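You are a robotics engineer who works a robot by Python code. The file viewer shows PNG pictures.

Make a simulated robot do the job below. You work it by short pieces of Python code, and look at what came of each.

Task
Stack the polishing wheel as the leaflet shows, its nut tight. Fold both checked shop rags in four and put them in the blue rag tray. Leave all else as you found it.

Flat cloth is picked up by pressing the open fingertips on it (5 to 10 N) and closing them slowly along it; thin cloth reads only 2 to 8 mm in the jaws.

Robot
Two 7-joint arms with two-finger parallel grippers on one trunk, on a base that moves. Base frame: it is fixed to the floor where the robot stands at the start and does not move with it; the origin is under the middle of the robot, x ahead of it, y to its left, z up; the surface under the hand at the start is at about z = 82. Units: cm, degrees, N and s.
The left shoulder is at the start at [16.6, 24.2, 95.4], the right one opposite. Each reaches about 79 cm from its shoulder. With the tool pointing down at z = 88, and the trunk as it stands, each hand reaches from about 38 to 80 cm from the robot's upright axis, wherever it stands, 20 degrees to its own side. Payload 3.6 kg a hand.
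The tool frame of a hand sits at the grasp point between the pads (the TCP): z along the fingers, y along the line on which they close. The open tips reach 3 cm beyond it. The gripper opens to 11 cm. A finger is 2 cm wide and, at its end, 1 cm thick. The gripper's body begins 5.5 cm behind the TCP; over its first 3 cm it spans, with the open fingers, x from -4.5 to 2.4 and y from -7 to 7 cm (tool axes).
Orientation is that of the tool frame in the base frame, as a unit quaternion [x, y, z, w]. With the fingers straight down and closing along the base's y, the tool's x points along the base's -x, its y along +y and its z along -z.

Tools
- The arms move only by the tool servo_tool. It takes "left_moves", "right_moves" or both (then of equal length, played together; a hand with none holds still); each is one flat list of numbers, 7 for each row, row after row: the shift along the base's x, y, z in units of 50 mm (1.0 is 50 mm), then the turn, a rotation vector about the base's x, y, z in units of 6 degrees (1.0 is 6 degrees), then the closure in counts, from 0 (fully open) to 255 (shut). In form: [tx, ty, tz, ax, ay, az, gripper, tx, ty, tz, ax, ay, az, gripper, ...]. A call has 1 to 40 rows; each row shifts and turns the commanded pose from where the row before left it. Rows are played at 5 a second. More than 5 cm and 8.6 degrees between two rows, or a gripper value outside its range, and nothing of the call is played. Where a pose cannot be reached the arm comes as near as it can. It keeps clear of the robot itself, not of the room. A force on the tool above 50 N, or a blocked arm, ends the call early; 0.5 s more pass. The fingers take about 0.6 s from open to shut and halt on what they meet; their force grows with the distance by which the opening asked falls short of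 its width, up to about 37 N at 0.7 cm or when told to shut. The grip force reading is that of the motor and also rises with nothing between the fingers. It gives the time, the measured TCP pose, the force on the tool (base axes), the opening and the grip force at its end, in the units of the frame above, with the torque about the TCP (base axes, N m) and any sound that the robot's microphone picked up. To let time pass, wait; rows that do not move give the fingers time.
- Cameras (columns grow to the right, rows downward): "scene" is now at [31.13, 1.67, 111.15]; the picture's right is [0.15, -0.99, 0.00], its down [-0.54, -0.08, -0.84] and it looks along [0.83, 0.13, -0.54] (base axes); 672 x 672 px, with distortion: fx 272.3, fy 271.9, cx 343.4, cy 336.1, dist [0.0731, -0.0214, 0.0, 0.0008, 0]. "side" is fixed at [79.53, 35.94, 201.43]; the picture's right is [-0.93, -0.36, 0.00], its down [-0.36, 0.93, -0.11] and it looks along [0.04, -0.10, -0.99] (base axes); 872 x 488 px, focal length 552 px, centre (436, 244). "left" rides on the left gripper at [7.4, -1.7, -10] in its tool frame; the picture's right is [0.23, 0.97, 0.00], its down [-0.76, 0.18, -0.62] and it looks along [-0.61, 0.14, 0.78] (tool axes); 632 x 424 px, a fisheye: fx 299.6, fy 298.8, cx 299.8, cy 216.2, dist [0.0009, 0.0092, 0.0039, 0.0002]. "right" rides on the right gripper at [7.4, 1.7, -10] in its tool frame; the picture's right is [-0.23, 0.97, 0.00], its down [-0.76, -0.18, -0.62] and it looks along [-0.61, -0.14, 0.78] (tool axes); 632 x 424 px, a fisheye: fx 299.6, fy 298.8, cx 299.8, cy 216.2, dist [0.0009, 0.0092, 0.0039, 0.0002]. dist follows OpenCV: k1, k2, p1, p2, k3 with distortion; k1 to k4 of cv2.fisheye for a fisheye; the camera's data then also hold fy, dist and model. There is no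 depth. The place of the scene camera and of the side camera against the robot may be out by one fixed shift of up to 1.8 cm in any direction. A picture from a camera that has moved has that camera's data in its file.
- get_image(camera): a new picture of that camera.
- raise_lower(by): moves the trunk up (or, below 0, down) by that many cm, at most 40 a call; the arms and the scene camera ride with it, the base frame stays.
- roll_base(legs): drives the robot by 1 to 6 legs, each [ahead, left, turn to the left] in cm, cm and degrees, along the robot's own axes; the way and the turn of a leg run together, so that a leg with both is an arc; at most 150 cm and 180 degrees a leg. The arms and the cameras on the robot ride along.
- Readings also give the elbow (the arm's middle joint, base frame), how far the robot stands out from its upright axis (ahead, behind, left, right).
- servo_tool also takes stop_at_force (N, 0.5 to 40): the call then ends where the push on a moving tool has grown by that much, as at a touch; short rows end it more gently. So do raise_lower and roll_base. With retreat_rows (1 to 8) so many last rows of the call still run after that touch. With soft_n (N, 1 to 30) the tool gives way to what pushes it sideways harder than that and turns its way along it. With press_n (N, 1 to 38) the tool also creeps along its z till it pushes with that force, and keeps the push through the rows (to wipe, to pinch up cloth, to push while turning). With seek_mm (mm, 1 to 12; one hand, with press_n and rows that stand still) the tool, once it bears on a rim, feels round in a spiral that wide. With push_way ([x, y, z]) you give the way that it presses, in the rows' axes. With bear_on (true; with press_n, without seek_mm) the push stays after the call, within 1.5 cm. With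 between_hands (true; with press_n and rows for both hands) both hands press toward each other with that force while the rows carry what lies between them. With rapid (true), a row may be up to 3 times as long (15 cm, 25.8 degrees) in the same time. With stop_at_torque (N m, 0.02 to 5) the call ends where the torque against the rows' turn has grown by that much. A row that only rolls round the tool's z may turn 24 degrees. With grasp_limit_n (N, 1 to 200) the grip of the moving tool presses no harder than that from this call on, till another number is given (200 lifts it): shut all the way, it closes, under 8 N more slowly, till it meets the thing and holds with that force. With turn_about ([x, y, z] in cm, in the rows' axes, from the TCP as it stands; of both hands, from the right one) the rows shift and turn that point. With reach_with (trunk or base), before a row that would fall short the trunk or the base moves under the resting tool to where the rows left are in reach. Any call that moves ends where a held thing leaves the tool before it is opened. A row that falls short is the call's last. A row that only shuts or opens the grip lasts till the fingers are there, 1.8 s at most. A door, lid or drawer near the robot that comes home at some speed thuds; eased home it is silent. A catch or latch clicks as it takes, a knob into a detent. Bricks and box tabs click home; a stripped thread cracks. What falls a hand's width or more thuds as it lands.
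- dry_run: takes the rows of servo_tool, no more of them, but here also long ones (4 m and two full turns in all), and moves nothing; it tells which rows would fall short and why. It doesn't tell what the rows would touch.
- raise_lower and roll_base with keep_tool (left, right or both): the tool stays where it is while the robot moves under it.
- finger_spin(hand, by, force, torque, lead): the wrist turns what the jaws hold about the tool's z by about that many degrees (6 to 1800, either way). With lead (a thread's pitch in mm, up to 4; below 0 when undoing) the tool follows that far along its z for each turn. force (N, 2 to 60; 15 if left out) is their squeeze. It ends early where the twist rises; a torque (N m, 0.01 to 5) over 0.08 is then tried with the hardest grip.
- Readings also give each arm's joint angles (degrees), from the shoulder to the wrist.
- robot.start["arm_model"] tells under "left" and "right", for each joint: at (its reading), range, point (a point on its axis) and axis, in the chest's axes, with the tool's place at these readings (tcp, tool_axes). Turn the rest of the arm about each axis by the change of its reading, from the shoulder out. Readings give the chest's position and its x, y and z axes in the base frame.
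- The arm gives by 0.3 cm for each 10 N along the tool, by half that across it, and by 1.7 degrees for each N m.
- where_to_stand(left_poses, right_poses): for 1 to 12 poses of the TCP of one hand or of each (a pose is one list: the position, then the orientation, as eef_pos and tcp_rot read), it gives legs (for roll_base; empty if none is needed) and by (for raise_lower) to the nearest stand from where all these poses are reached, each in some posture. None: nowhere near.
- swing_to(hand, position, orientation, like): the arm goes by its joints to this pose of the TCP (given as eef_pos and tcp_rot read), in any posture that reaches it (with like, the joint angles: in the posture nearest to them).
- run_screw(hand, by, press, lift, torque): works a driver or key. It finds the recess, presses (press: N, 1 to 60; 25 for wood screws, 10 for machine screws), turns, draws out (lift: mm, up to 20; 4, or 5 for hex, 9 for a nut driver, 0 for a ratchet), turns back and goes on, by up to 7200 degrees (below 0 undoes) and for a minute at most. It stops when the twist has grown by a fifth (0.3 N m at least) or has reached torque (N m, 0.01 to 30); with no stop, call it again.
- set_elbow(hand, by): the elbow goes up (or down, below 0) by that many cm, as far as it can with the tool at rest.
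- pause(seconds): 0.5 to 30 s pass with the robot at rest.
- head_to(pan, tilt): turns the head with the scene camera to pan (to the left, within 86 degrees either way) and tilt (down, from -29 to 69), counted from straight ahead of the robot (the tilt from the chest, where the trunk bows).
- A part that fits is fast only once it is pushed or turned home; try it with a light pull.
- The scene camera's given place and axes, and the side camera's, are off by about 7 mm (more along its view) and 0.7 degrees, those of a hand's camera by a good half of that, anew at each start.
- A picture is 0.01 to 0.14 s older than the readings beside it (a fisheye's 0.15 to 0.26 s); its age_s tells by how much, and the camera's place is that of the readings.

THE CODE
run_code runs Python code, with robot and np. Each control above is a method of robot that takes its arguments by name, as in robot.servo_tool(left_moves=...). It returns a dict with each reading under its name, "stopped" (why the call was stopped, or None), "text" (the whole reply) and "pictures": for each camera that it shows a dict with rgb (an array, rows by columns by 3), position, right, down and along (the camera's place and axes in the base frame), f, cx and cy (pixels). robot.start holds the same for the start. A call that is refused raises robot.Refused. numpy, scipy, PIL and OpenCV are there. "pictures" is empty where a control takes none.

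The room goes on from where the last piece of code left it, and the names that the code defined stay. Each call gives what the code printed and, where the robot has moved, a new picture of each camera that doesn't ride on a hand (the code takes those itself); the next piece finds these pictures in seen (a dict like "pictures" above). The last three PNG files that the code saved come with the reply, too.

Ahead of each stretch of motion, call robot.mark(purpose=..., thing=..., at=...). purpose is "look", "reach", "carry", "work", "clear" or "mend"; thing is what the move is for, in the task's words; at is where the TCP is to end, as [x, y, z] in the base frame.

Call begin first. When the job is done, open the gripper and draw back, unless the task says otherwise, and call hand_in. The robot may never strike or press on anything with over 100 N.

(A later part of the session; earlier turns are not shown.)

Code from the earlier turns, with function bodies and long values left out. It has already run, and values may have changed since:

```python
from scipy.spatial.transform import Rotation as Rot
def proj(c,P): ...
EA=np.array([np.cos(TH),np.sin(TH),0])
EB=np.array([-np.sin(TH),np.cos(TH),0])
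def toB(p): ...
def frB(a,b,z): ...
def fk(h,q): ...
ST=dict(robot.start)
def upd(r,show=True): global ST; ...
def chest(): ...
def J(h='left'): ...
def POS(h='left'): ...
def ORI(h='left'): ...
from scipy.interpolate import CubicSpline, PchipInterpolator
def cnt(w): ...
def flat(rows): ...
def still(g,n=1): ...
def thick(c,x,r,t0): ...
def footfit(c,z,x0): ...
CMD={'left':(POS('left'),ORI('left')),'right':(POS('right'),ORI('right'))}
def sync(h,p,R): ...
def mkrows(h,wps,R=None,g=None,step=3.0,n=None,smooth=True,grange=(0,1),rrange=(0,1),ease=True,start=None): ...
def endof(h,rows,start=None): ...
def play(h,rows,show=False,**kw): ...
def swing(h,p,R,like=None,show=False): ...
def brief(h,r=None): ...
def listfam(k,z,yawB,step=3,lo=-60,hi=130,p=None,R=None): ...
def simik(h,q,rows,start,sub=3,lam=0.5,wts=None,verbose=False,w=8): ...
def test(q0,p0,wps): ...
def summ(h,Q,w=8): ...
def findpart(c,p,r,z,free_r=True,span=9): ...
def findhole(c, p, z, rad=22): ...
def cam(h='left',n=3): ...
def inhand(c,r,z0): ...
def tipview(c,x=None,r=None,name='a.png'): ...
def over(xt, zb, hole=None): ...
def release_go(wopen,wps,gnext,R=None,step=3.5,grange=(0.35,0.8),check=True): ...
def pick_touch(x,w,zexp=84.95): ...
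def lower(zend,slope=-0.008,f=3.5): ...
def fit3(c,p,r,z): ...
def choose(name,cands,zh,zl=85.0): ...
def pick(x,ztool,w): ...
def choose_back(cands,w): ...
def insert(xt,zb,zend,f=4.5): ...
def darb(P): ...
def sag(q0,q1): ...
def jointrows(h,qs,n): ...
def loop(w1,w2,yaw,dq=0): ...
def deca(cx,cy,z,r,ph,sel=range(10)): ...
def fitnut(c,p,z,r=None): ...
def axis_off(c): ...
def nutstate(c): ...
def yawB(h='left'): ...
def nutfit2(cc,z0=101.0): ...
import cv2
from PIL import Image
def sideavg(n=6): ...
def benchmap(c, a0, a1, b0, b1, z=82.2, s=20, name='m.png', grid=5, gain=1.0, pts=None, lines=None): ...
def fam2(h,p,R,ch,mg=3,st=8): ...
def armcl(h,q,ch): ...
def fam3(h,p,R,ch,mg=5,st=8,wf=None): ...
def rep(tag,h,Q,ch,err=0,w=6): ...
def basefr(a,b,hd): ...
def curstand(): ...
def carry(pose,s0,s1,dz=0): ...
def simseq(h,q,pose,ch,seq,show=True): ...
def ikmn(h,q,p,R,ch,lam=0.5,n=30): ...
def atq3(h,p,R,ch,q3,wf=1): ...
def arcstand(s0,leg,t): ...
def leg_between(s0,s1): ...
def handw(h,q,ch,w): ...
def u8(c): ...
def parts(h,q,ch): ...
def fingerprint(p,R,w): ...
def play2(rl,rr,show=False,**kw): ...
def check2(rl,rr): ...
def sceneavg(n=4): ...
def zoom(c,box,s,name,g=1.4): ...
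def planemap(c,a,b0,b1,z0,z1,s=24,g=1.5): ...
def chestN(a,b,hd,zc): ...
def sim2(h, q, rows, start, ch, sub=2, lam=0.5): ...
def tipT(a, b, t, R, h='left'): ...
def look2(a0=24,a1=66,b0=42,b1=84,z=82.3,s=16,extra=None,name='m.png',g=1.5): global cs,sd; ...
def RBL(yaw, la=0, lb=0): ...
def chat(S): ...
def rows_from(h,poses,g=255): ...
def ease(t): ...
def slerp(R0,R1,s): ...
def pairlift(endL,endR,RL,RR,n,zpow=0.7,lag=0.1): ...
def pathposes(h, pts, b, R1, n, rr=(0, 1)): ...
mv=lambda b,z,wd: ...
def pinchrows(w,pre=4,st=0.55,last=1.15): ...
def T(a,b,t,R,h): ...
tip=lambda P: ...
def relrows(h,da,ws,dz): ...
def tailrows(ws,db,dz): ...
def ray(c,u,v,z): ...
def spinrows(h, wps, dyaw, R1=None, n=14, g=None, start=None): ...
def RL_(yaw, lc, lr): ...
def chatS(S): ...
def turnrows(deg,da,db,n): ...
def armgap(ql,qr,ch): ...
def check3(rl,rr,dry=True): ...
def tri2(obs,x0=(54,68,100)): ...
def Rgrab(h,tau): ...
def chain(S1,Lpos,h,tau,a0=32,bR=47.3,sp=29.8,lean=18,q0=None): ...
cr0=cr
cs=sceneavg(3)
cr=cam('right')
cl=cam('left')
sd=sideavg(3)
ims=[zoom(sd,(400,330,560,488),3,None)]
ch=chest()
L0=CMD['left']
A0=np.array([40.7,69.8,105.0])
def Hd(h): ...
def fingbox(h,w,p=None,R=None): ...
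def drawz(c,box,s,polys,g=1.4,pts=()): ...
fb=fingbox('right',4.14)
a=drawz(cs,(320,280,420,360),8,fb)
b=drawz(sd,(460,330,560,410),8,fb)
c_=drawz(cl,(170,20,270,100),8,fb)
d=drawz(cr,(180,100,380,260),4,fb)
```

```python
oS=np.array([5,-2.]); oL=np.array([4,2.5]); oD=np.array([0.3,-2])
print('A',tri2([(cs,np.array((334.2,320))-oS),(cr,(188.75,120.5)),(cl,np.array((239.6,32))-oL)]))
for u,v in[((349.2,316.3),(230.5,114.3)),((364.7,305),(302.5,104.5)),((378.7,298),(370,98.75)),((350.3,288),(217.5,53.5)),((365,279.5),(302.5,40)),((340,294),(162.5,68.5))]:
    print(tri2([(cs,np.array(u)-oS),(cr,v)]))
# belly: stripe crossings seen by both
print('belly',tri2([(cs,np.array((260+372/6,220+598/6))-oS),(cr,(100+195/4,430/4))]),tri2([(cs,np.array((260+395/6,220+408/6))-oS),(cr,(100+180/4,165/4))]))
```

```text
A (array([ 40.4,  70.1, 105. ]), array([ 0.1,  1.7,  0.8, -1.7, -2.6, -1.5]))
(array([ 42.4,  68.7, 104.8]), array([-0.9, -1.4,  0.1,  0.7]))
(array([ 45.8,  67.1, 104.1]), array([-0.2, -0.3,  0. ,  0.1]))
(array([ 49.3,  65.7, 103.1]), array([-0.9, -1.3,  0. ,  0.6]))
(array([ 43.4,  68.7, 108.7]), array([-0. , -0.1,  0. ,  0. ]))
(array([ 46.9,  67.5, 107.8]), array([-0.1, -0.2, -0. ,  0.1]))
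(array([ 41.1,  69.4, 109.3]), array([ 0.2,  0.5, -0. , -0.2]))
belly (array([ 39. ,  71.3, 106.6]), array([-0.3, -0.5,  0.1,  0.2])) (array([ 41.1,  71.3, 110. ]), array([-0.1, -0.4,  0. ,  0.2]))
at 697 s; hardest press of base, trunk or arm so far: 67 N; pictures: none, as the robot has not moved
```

```python
A0=np.array([40.4,70.0,105.0]); hh,tau=22,36
Rg=Rgrab(hh,tau); z=Rg.as_matrix()[:,2]; Lf=Hd(hh+90)
tp=frB(*A0)+2.0*Hd(hh)-1.4*Lf+[0,0,0.1]; P=tp-3*z; Ppre=P-4.5*Hd(hh)-0.3*Lf
print(toB(P),toB(Ppre))
rr=mkrows('right',[Ppre],Rg,cnt(4.2),n=12)
for q3 in(-90,-105,-110,-114):
    q=atq3('right',CMD['right'][0],CMD['right'][1],ch,q3)
    QR,eR,e2=sim2('right',q,rr,CMD['right'],ch); rep('q3 %d'%q3,'right',QR,ch,e2)
    Q2,_,e2=sim2('right',QR[-1],mkrows('right',[P],start=eR),eR,ch); rep('  in','right',Q2,ch,e2); print(QR[:,4].round())
print(robot.dry_run(right_moves=flat(rr))['text'])
```

```text
[ 40.53  68.54 106.86] [ 36.47  66.58 106.86]
q3 -90     r q [ 139.   -1. -113.  134. -151.   90.  106.] E [ 33.  41. 137.] mg 0(j5) arm 9.7 hand 12.8 wall 37.5 arb 40.5 err 0.25
  in       r q [ 136.   -0. -116.  126. -151.   84.  101.] E [ 34.  41. 136.] mg 13(j5) arm 25.4 hand 23.7 wall 40.2 arb 50.7 err 0.00
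[-149. -153. -158. -163. -164. -164. -163. -161. -158. -155. -153. -151.]
q3 -105    r q [ 139.   -1. -114.  134. -151.   89.  106.] E [ 33.  41. 137.] mg 0(j5) arm 12.5 hand 12.8 wall 37.5 arb 40.5 err 0.25
  in       r q [ 136.   -0. -116.  126. -151.   84.  101.] E [ 34.  41. 136.] mg 13(j5) arm 25.5 hand 23.7 wall 40.2 arb 50.7 err 0.00
[-150. -154. -158. -162. -164. -164. -163. -161. -158. -155. -153. -151.]
q3 -110    r q [ 139.   -1. -114.  134. -151.   89.  106.] E [ 33.  41. 137.] mg 0(j5) arm 13.2 hand 12.8 wall 37.5 arb 40.5 err 0.25
  in       r q [ 136.   -0. -116.  126. -151.   84.  101.] E [ 34.  41. 136.] mg 13(j5) arm 25.5 hand 23.7 wall 40.2 arb 50.7 err 0.00
[-151. -155. -159. -162. -164. -164. -163. -161. -158. -155. -153. -151.]
q3 -114    r q [ 139.   -1. -114.  134. -151.   89.  106.] E [ 33.  41. 137.] mg 0(j5) arm 13.5 hand 12.8 wall 37.5 arb 40.5 err 0.24
  in       r q [ 137.   -0. -116.  126. -151.   84.  101.] E [ 34.  41. 136.] mg 13(j5) arm 25.5 hand 23.7 wall 40.2 arb 50.7 err 0.00
[-152. -156. -159. -163. -164. -164. -163. -161. -158. -155. -153. -151.]
right hand would fall short: row 5, 6 (row 5: joint 5 at its end (1 is at the shoulder); short by 0.3 cm and 1.0 degrees; another posture of the arm reaches the last pose; with reach_with the robot looks for a place from which the rows are in reach)
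at 697 s; hardest press of base, trunk or arm so far: 67 N; pictures: scene, side
```

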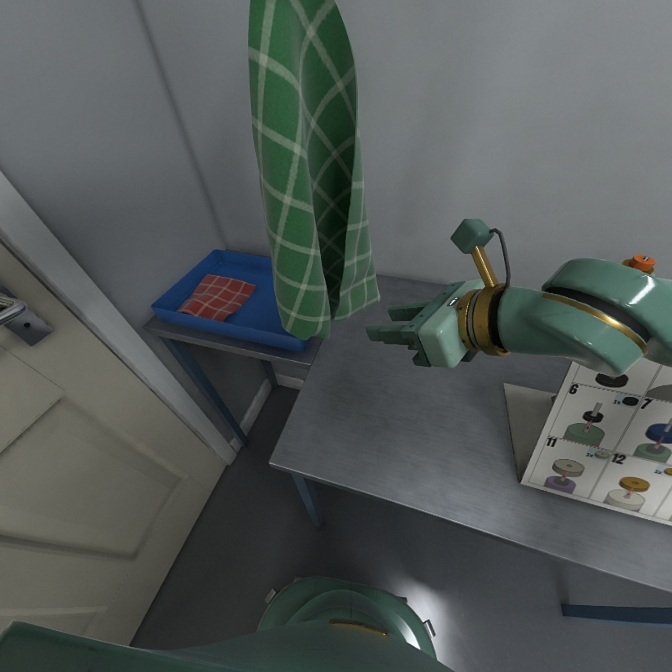

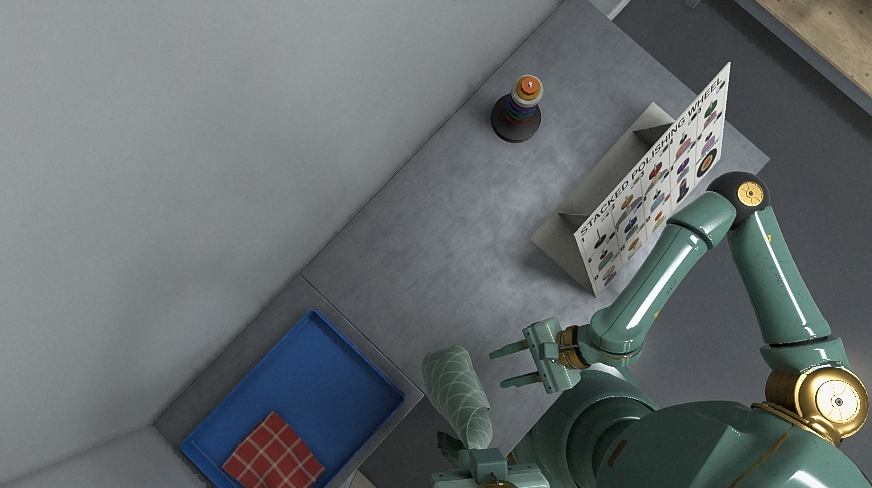

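```python
def viarows(h,p1,Rv,R1,n,g,pv=None,start=None,sv=0.5):
    from scipy.spatial.transform import RotationSpline
    p0,R0=start or CMD[h]; sp=RotationSpline([0,sv,1],Rot.concatenate([R0,Rv,R1]))
    pv=p0+(p1-p0)*sv if pv is None else pv; f=PchipInterpolator([0,sv,1],np.array([p0,pv,p1]))
    rows=[];p,R=p0,R0
    for i in range(1,n+1):
        s=ease(i/n); q,Q=f(s),sp(s); rows.append(list((q-p)/5)+list(np.degrees((Q*R.inv()).as_rotvec())/6)+[g]); p,R=q,Q
    return rows
for hh,tau,tv in[(22,45,48),(22,47,52),(18,47,54)]:
    Rg=Rgrab(hh,tau); z=Rg.as_matrix()[:,2]; Lf=Hd(hh+90)
    tp=frB(*A0)+2.0*Hd(hh)-1.4*Lf+[0,0,-0.3]; P=tp-3*z; Ppre=P-4.0*Hd(hh)-0.3*Lf+[0,0,1.0]
    rr=viarows('right',Ppre,Rgrab(45,tv),Rg,12,cnt(4.2))
    for q3 in(-90,-108):
        q=atq3('right',CMD['right'][0],CMD['right'][1],ch,q3)
        QR,eR,e2=sim2('right',q,rr,CMD['right'],ch); rep('q3 %d'%q3,'right',QR,ch,e2)
        Q2,_,e2=sim2('right',QR[-1],mkrows('right',[P],start=eR),eR,ch); rep('  in','right',Q2,ch,e2); print(QR[:,4].round())
    print(robot.dry_run(right_moves=flat(rr))['text'])
```

```text
q3 -90     r q [ 116.    8.  -94.  129. -157.  111.   72.] E [ 39.  37. 126.] mg 7(j5) arm 10.4 hand 12.9 wall 37.5 arb 40.5 err 0.00
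  in       r q [ 113.    8.  -96.  121. -158.  106.   68.] E [ 39.  37. 125.] mg 6(j5) arm 14.2 hand 23.8 wall 40.1 arb 50.6 err 0.00
[-146. -147. -148. -148. -148. -148. -150. -152. -154. -156. -157. -157.]
q3 -108    r q [ 128.    6. -103.  129. -145.   95.   85.] E [ 36.  38. 132.] mg 11(j4) arm 13.2 hand 12.9 wall 37.5 arb 40.5 err 0.00
  in       r q [ 125.    6. -105.  121. -146.   91.   82.] E [ 37.  38. 131.] mg 18(j5) arm 20.3 hand 23.8 wall 40.1 arb 50.6 err 0.00
[-147. -147. -145. -143. -142. -141. -141. -143. -144. -145. -145. -145.]
every row is in reach
q3 -90     r q [ 117.    9.  -94.  127. -153.  108.   72.] E [ 39.  37. 127.] mg 11(j5) arm 10.4 hand 12.9 wall 37.5 arb 40.6 err 0.00
  in       r q [ 114.    8.  -96.  120. -154.  103.   68.] E [ 39.  37. 125.] mg 10(j5) arm 14.9 hand 23.9 wall 40.0 arb 50.6 err 0.00
[-145. -145. -145. -143. -142. -142. -144. -146. -149. -151. -153. -153.]
q3 -108    r q [ 130.    7. -104.  127. -141.   92.   86.] E [ 36.  38. 133.] mg 12(j4) arm 13.2 hand 12.9 wall 37.5 arb 40.6 err 0.00
  in       r q [ 127.    6. -106.  120. -141.   87.   82.] E [ 37.  38. 132.] mg 20(j4) arm 21.3 hand 23.9 wall 40.0 arb 50.6 err 0.00
[-146. -145. -141. -138. -135. -133. -134. -136. -138. -140. -140. -141.]
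every row is in reach
q3 -90     r q [ 119.    6.  -95.  126. -152.  111.   75.] E [ 38.  38. 128.] mg 12(j5) arm 10.4 hand 12.9 wall 37.5 arb 40.6 err 0.00
  in       r q [ 116.    6.  -97.  119. -153.  106.   72.] E [ 39.  38. 126.] mg 11(j5) arm 15.7 hand 24.3 wall 40.4 arb 50.5 err 0.00
[-145. -145. -143. -141. -139. -139. -141. -144. -148. -150. -152. -152.]
q3 -108    r q [ 132.    4. -104.  126. -139.   93.   89.] E [ 35.  39. 134.] mg 12(j4) arm 13.3 hand 12.9 wall 37.5 arb 40.6 err 0.00
  in       r q [ 129.    4. -107.  119. -140.   89.   85.] E [ 36.  39. 132.] mg 21(j4) arm 22.2 hand 24.3 wall 40.4 arb 50.5 err 0.00
[-146. -143. -139. -135. -131. -129. -131. -133. -136. -138. -139. -139.]
every row is in reach
at 697 s; hardest press of base, trunk or arm so far: 67 N; pictures: scene, side
```

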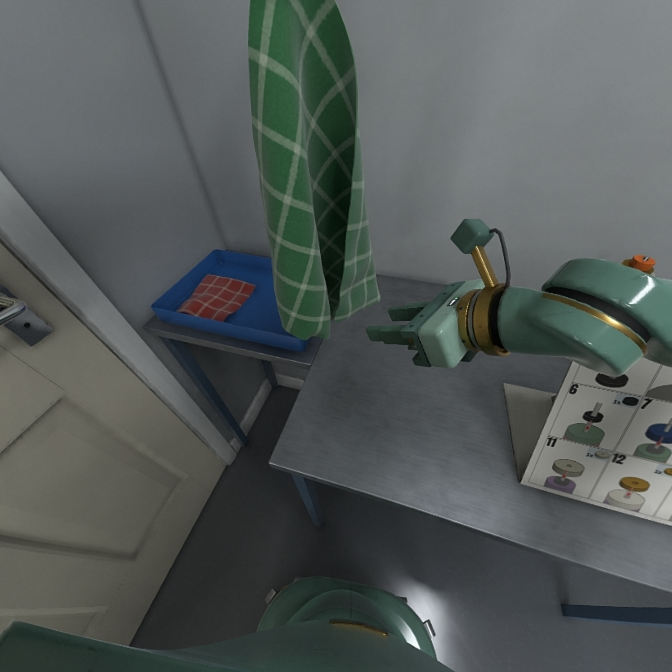

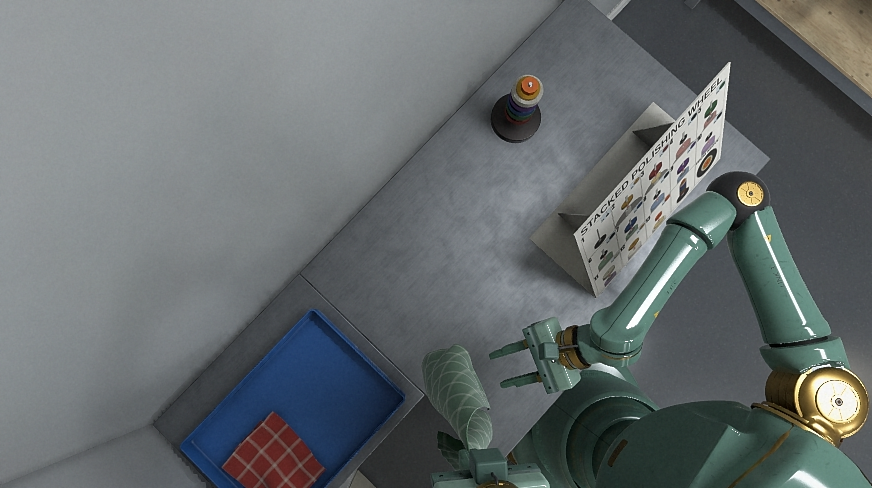

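```python
hh,tau,tv=20,47,53
Rg=Rgrab(hh,tau); z=Rg.as_matrix()[:,2]; Lf=Hd(hh+90)
tp=frB(*A0)+2.0*Hd(hh)-1.4*Lf+[0,0,-0.3]; P=tp-3*z; Ppre=P-4.2*Hd(hh)-0.4*Lf+[0,0,1.0]
rr=viarows('right',Ppre,Rgrab(45,tv),Rg,12,cnt(4.2),pv=(CMD['right'][0]+Ppre)/2-0.8*Hd(60))
check3([],rr)
robot.mark(purpose='reach',thing='green rag, second corner',at=list(P))
r=play('right',rr); print(parts('right',J('right'),chest()))
cs=sceneavg(3); cr=cam('right'); cl=cam('left'); sd=sideavg(3)
fb=fingbox('right',4.2,P,Rg)
Image.fromarray(drawz(cr,(100,20,500,300),3,fb,pts=[frB(*A0)])).save('r.png')
Image.fromarray(np.hstack([drawz(sd,(420,350,560,488),6,fb),drawz(cl,(160,0,298,138),6,fb)])).save('l.png')
```

```text
chk        l q [ 147.   17.  -94.   65. -113.  142.  127.] E [ 23.  92. 140.] mg 22(j6) arm 53.1 hand 40.5 wall 35.7 arb 65.1 err 0.00
chk        r q [ 118.    7.  -94.  127. -153.  110.   73.] E [ 38.  38. 127.] mg 11(j4) arm 10.5 hand 12.9 wall 37.7 arb 40.7 err 0.00
n 12 hand-hand min 13.0 end 13.0 elbow/leaflet min [16.6 16.6 15.  15. ]
armgap min 30.6 end 30.8 | R j2 min 7 L j2 min 17
dry: every row is in reach
right t 700.2 B [ 36.85  66.86 107.94] F [0.4, 0.3, 0.8] M [-0.04, 0.11, -0.01] w 4.14 gf 0.0 q [ 120.    7.  -96.  128. -150.  107.   77.] E [ 38.  38. 129.] zc 117.8
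   >> None ['hardest press of base, trunk or arm so far: 67 N', 'stops so far: 2']
[23.7 23.7 23.7 25.2]
at 701 s; hardest press of base, trunk or arm so far: 67 N; pictures: scene, side, r.png, l.png
```

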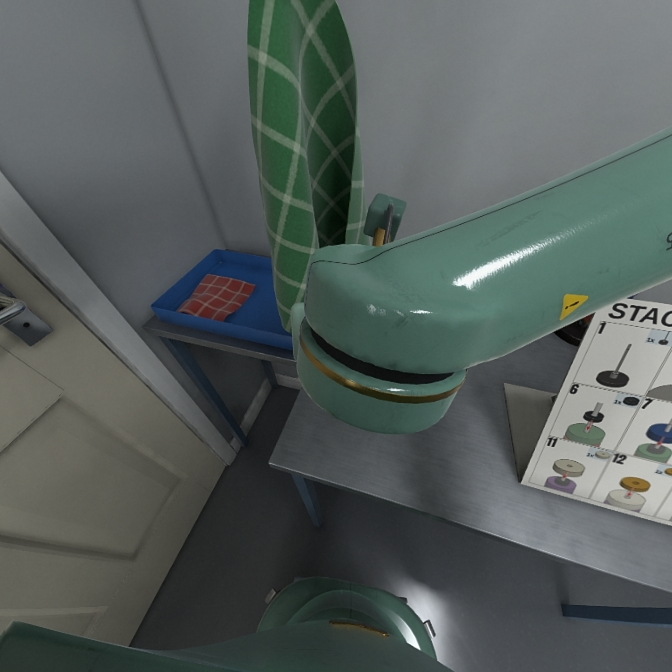

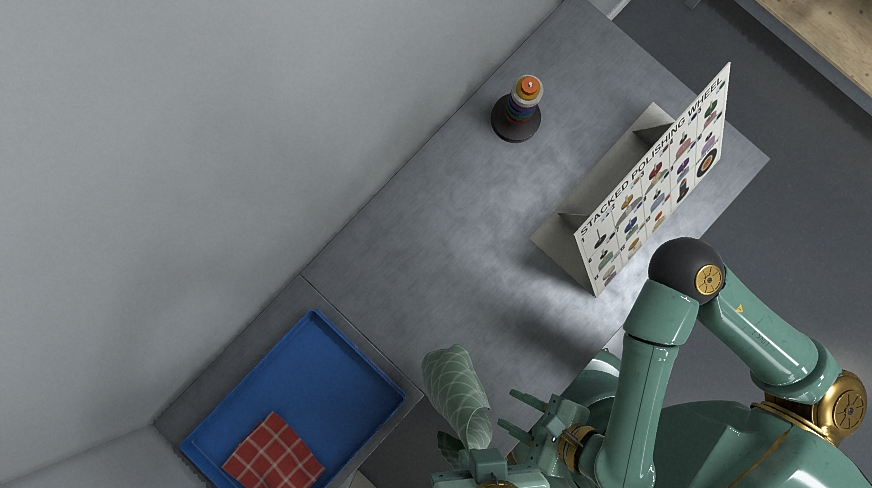

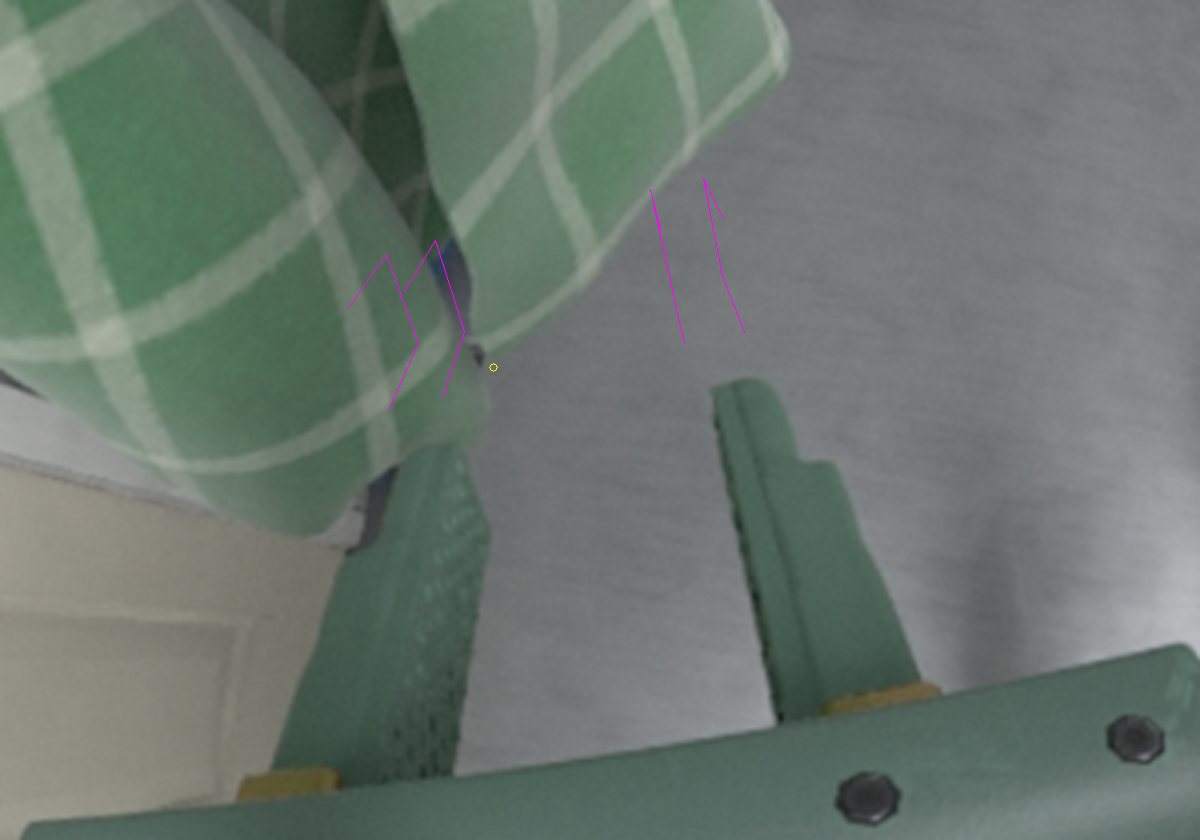

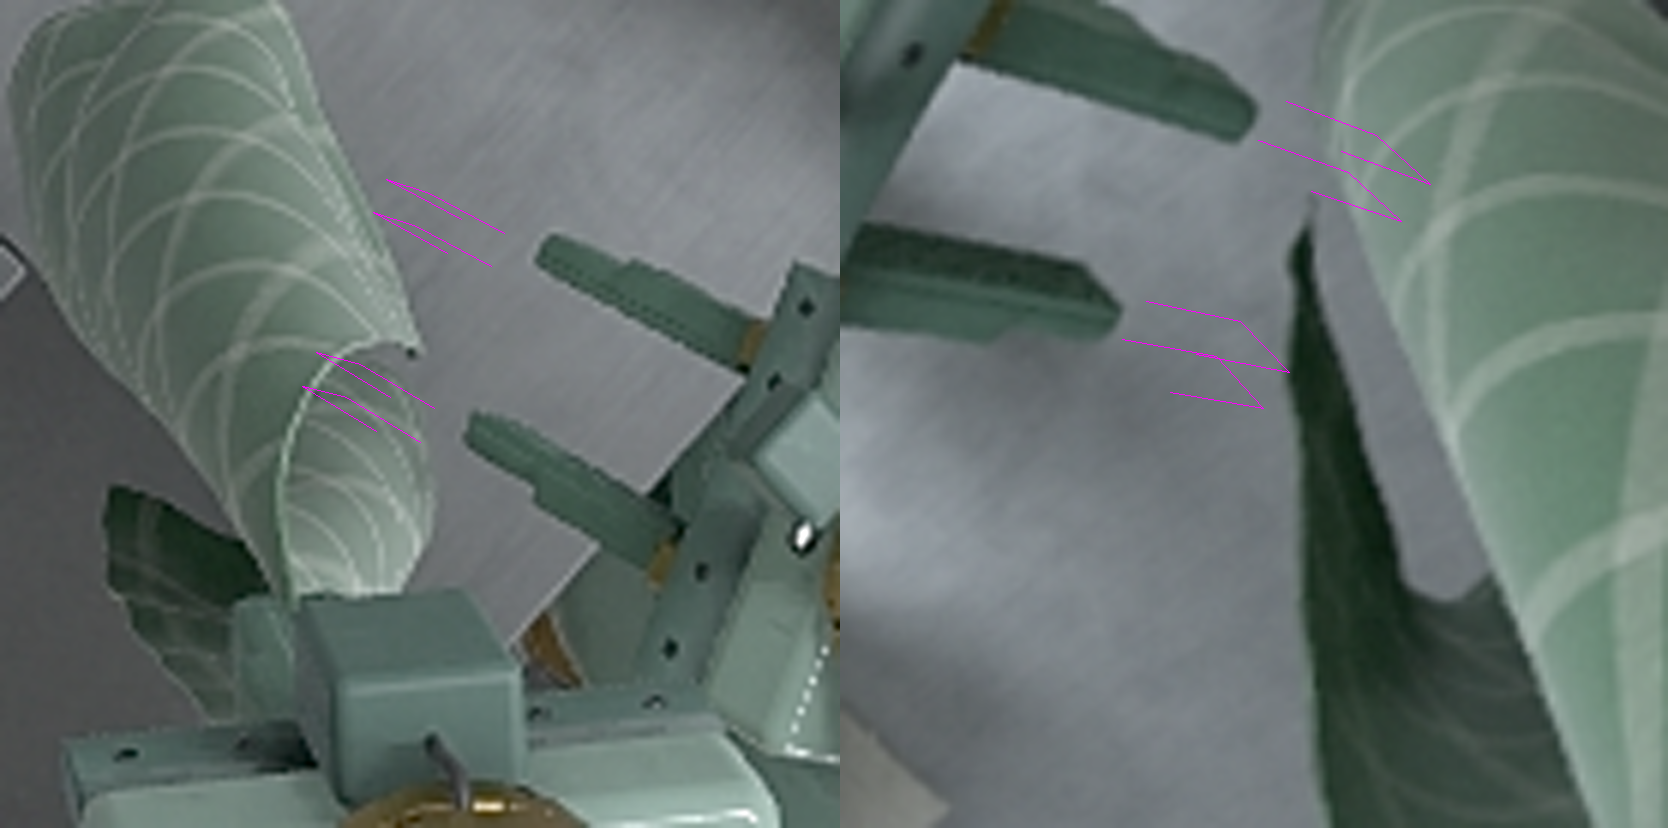

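```python
Aq=tri2([(cr0,(188.75,120.5)),(cr,(256.7,135.3)),(sd,np.array((420+420/6,350+352/6))-oD)]); print('A',Aq)
print('A 2views',tri2([(cr0,(188.75,120.5)),(cr,(256.7,135.3))]))
pts={'hem1':((230.5,114.3),(100+590/3,20+268/3)),'edge1':((162.5,68.5),(100+452/3,20+225/3)),'x11':((217.5,53.5),(100+540/3,20+120/3)),'b1':((148.75,107.5),(224,155)),'b2':((145,41.25),(205.3,88.3))}
for k,(u,v) in pts.items():
    X,e=tri2([(cr0,u),(cr,v)]); d=frB(*X)-P; print(k,X,e,'tool',(Rg.inv().apply(d)).round(1))
print('corner in tool',Rg.inv().apply(frB(*tri2([(cr0,(188.75,120.5)),(cr,(256.7,135.3))])[0])-P).round(1))
```

```text
A (array([ 40.5,  70.2, 105.1]), array([ 0.4, -4.4,  2.9,  4.3, -2.4,  0.6]))
A 2views (array([ 40.5,  70.3, 105. ]), array([ 1.1, -4.6,  2. ,  4.3]))
hem1 [ 42.4  68.5 105.2] [ 0.2 -0.7  0.3  0.7] tool [-0.1  0.7  2.2]
edge1 [ 41.1  69.5 109.3] [ 0.3 -1.6  0.6  1.5] tool [ 2.  -0.7 -1.4]
x11 [ 43.4  68.9 108.6] [ 0.1 -0.5  0.2  0.5] tool [3.  0.7 0.4]
b1 [ 39.   71.4 106.6] [ 0.3 -1.1  0.5  1. ] tool [-0.8 -3.2 -0.3]
b2 [ 41.1  71.4 110. ] [ 0.1 -0.7  0.3  0.6] tool [ 3.  -2.5 -1.5]
corner in tool [-1.1 -1.6  1.6]
at 701 s; hardest press of base, trunk or arm so far: 67 N; pictures: none, as the robot has not moved
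```

```python
P2=P+0.3*Lf+0.4*Hd(hh)+[0,0,-0.1]
rr=mkrows('right',[P-2.2*Hd(hh)+0.2*Lf+[0,0,0.5],P2],Rg,cnt(4.2),n=6)
r=play('right',rr)
cr=cam('right'); cl=cam('left'); sd=sideavg(2)
zoom(cr,(100,20,500,300),3,'r.png')
Image.fromarray(np.hstack([zoom(sd,(420,350,560,488),6,None),zoom(cl,(160,0,298,138),6,None)])).save('l.png')
```

```text
right t 702.1 B [ 41.02  69.07 106.8 ] F [0.4, 0.2, 0.7] M [-0.04, 0.11, 0.0] w 4.14 gf 0.0 q [ 119.    6. -100.  118. -149.   99.   75.] E [ 38.  38. 128.] zc 117.84
   >> None ['hardest press of base, trunk or arm so far: 67 N', 'stops so far: 2']
at 703 s; hardest press of base, trunk or arm so far: 67 N; pictures: scene, side, r.png, l.png
```

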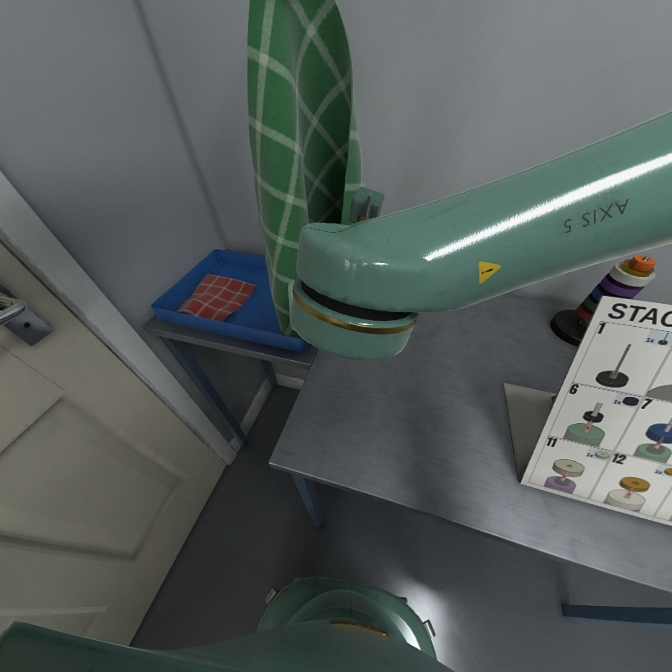

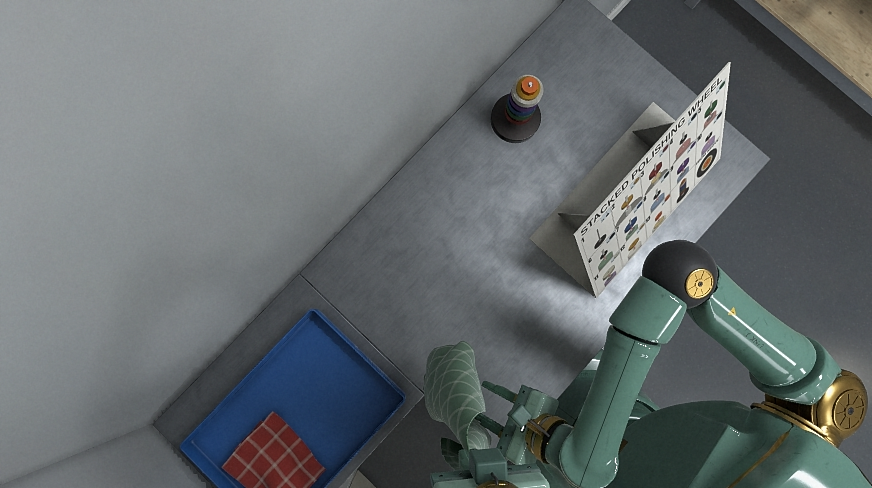

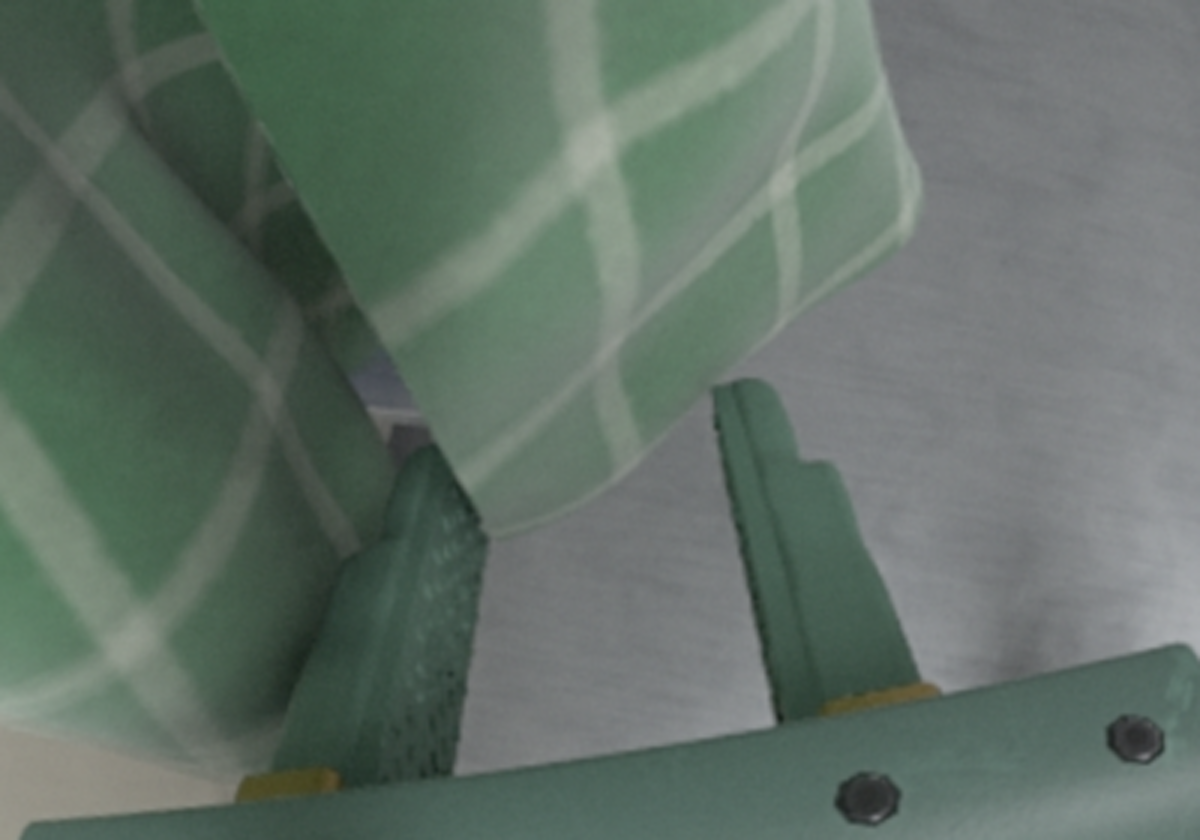

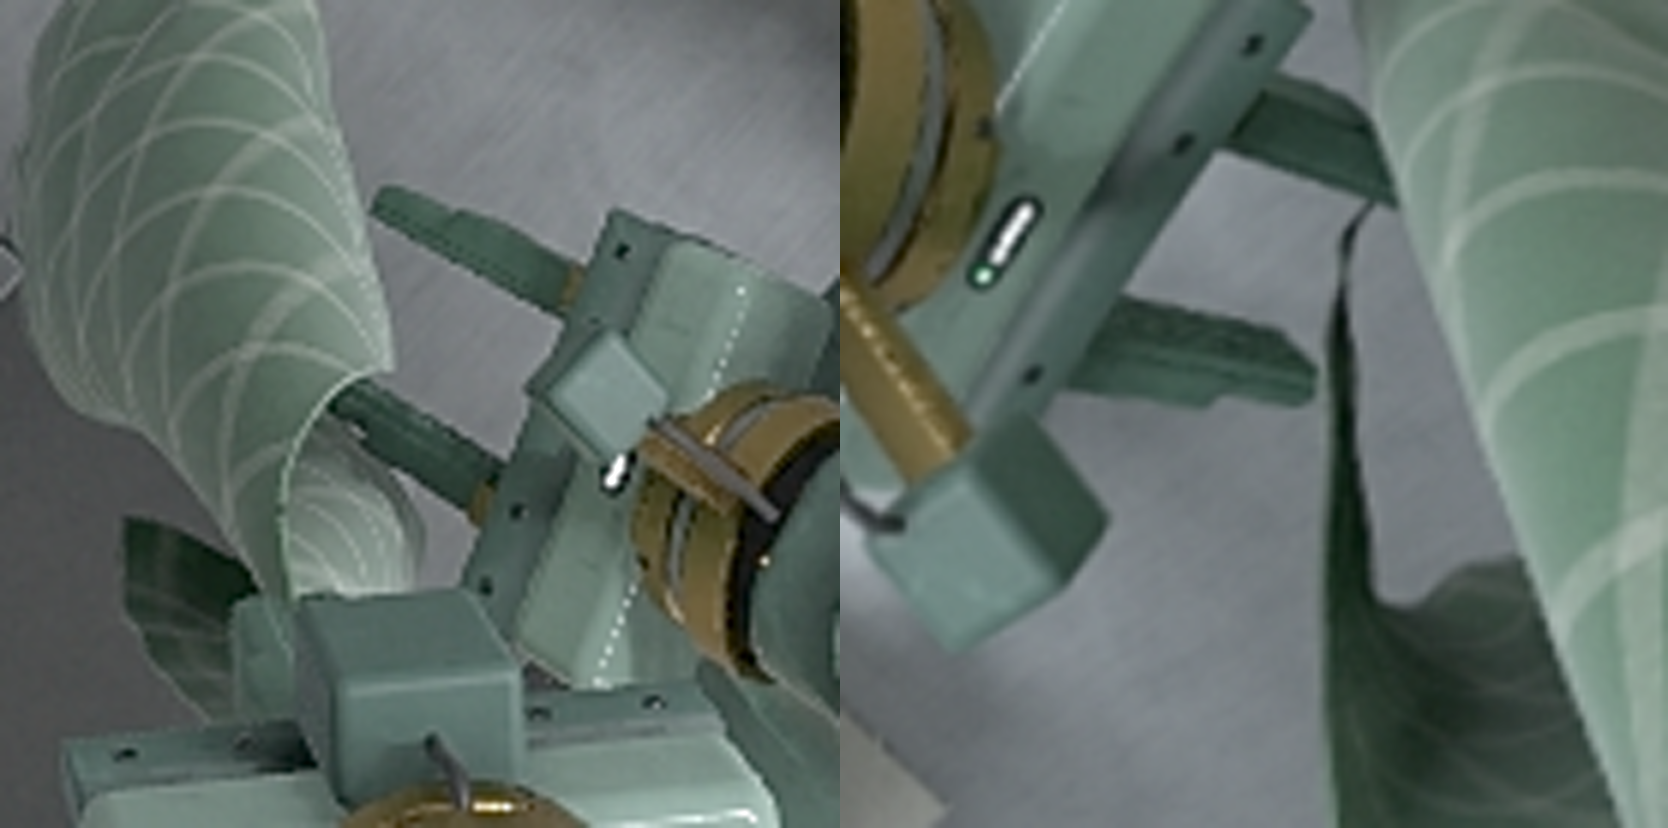

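```python
cr=cam('right'); cl=cam('left'); sd=sideavg(3)
fb=fingbox('right',4.14)
Image.fromarray(drawz(cr,(170,80,410,260),5,fb)).save('r.png')
Image.fromarray(np.hstack([drawz(sd,(455,370,525,440),12,fb),drawz(cl,(205,5,275,75),12,fb)])).save('l.png')
X,e=tri2([(cr,(262.3,197.7)),(sd,np.array((485.8,411.7))-oD),(cl,np.array((248.7,34.2))-oL)]); print(X,e,ORI('right').inv().apply(frB(*X)-POS('right')).round(1))
```

```text
[ 41.2  71.  106.2] [-0.4  0.1 -4.  -1.1 -3.1 -0.5] [ 0.2 -1.8  1. ]
at 705 s; hardest press of base, trunk or arm so far: 67 N; pictures: r.png, l.png
```

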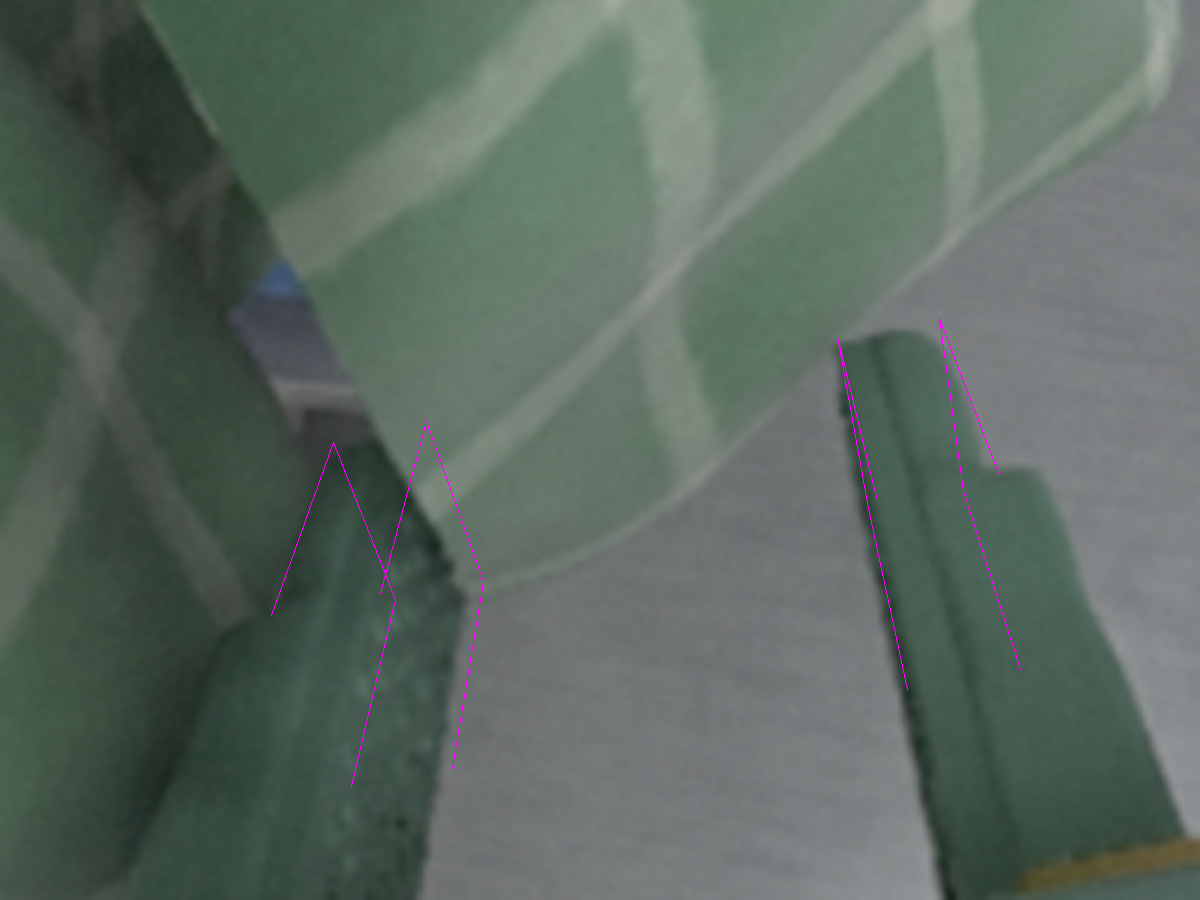

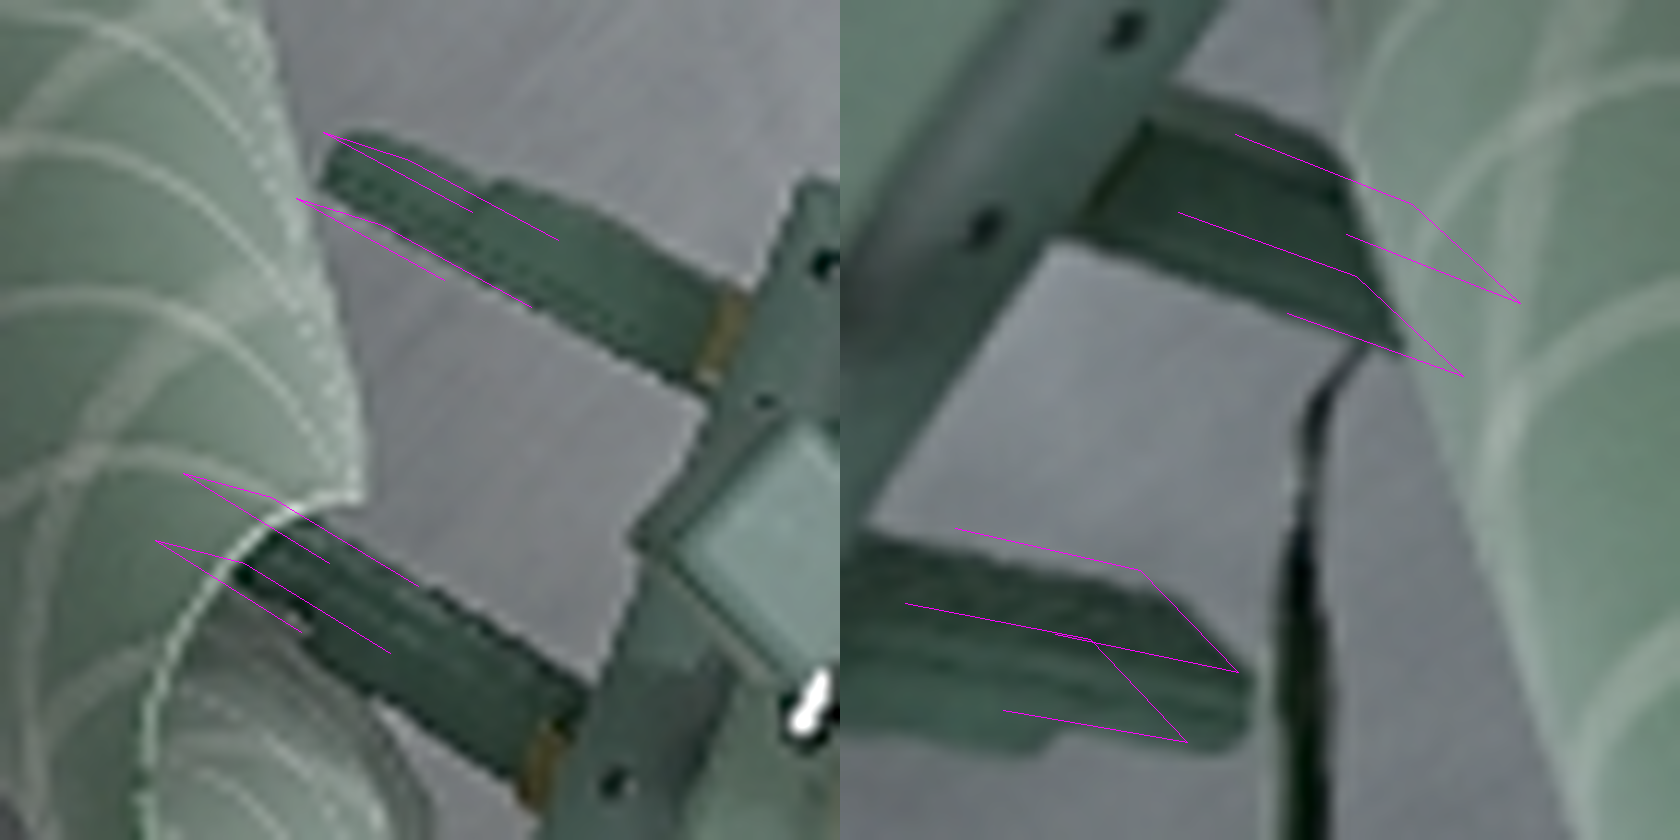

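```python
P3=CMD['right'][0]+1.4*Hd(hh)-0.8*Lf+[0,0,0.1]
r=play('right',mkrows('right',[P3],Rg,cnt(4.9),n=3)+still(cnt(4.9),2))
cr=cam('right'); cl=cam('left'); sd=sideavg(3)
fb=fingbox('right',ST['right_grip_width'])
Image.fromarray(drawz(cr,(170,80,410,260),5,fb)).save('r.png')
Image.fromarray(np.hstack([drawz(sd,(450,365,520,435),12,fb),drawz(cl,(215,10,285,80),12,fb)])).save('l.png')
```

```text
right t 706.1 B [ 42.58  68.82 106.93] F [0.3, 0.4, 0.7] M [-0.06, 0.09, -0.02] w 4.93 gf 0.0 q [ 118.    8. -100.  117. -149.   97.   73.] E [ 38.  37. 128.] zc 117.85
   >> None ['hardest press of base, trunk or arm so far: 67 N', 'stops so far: 2']
at 707 s; hardest press of base, trunk or arm so far: 67 N; pictures: scene, side, r.png, l.png
```

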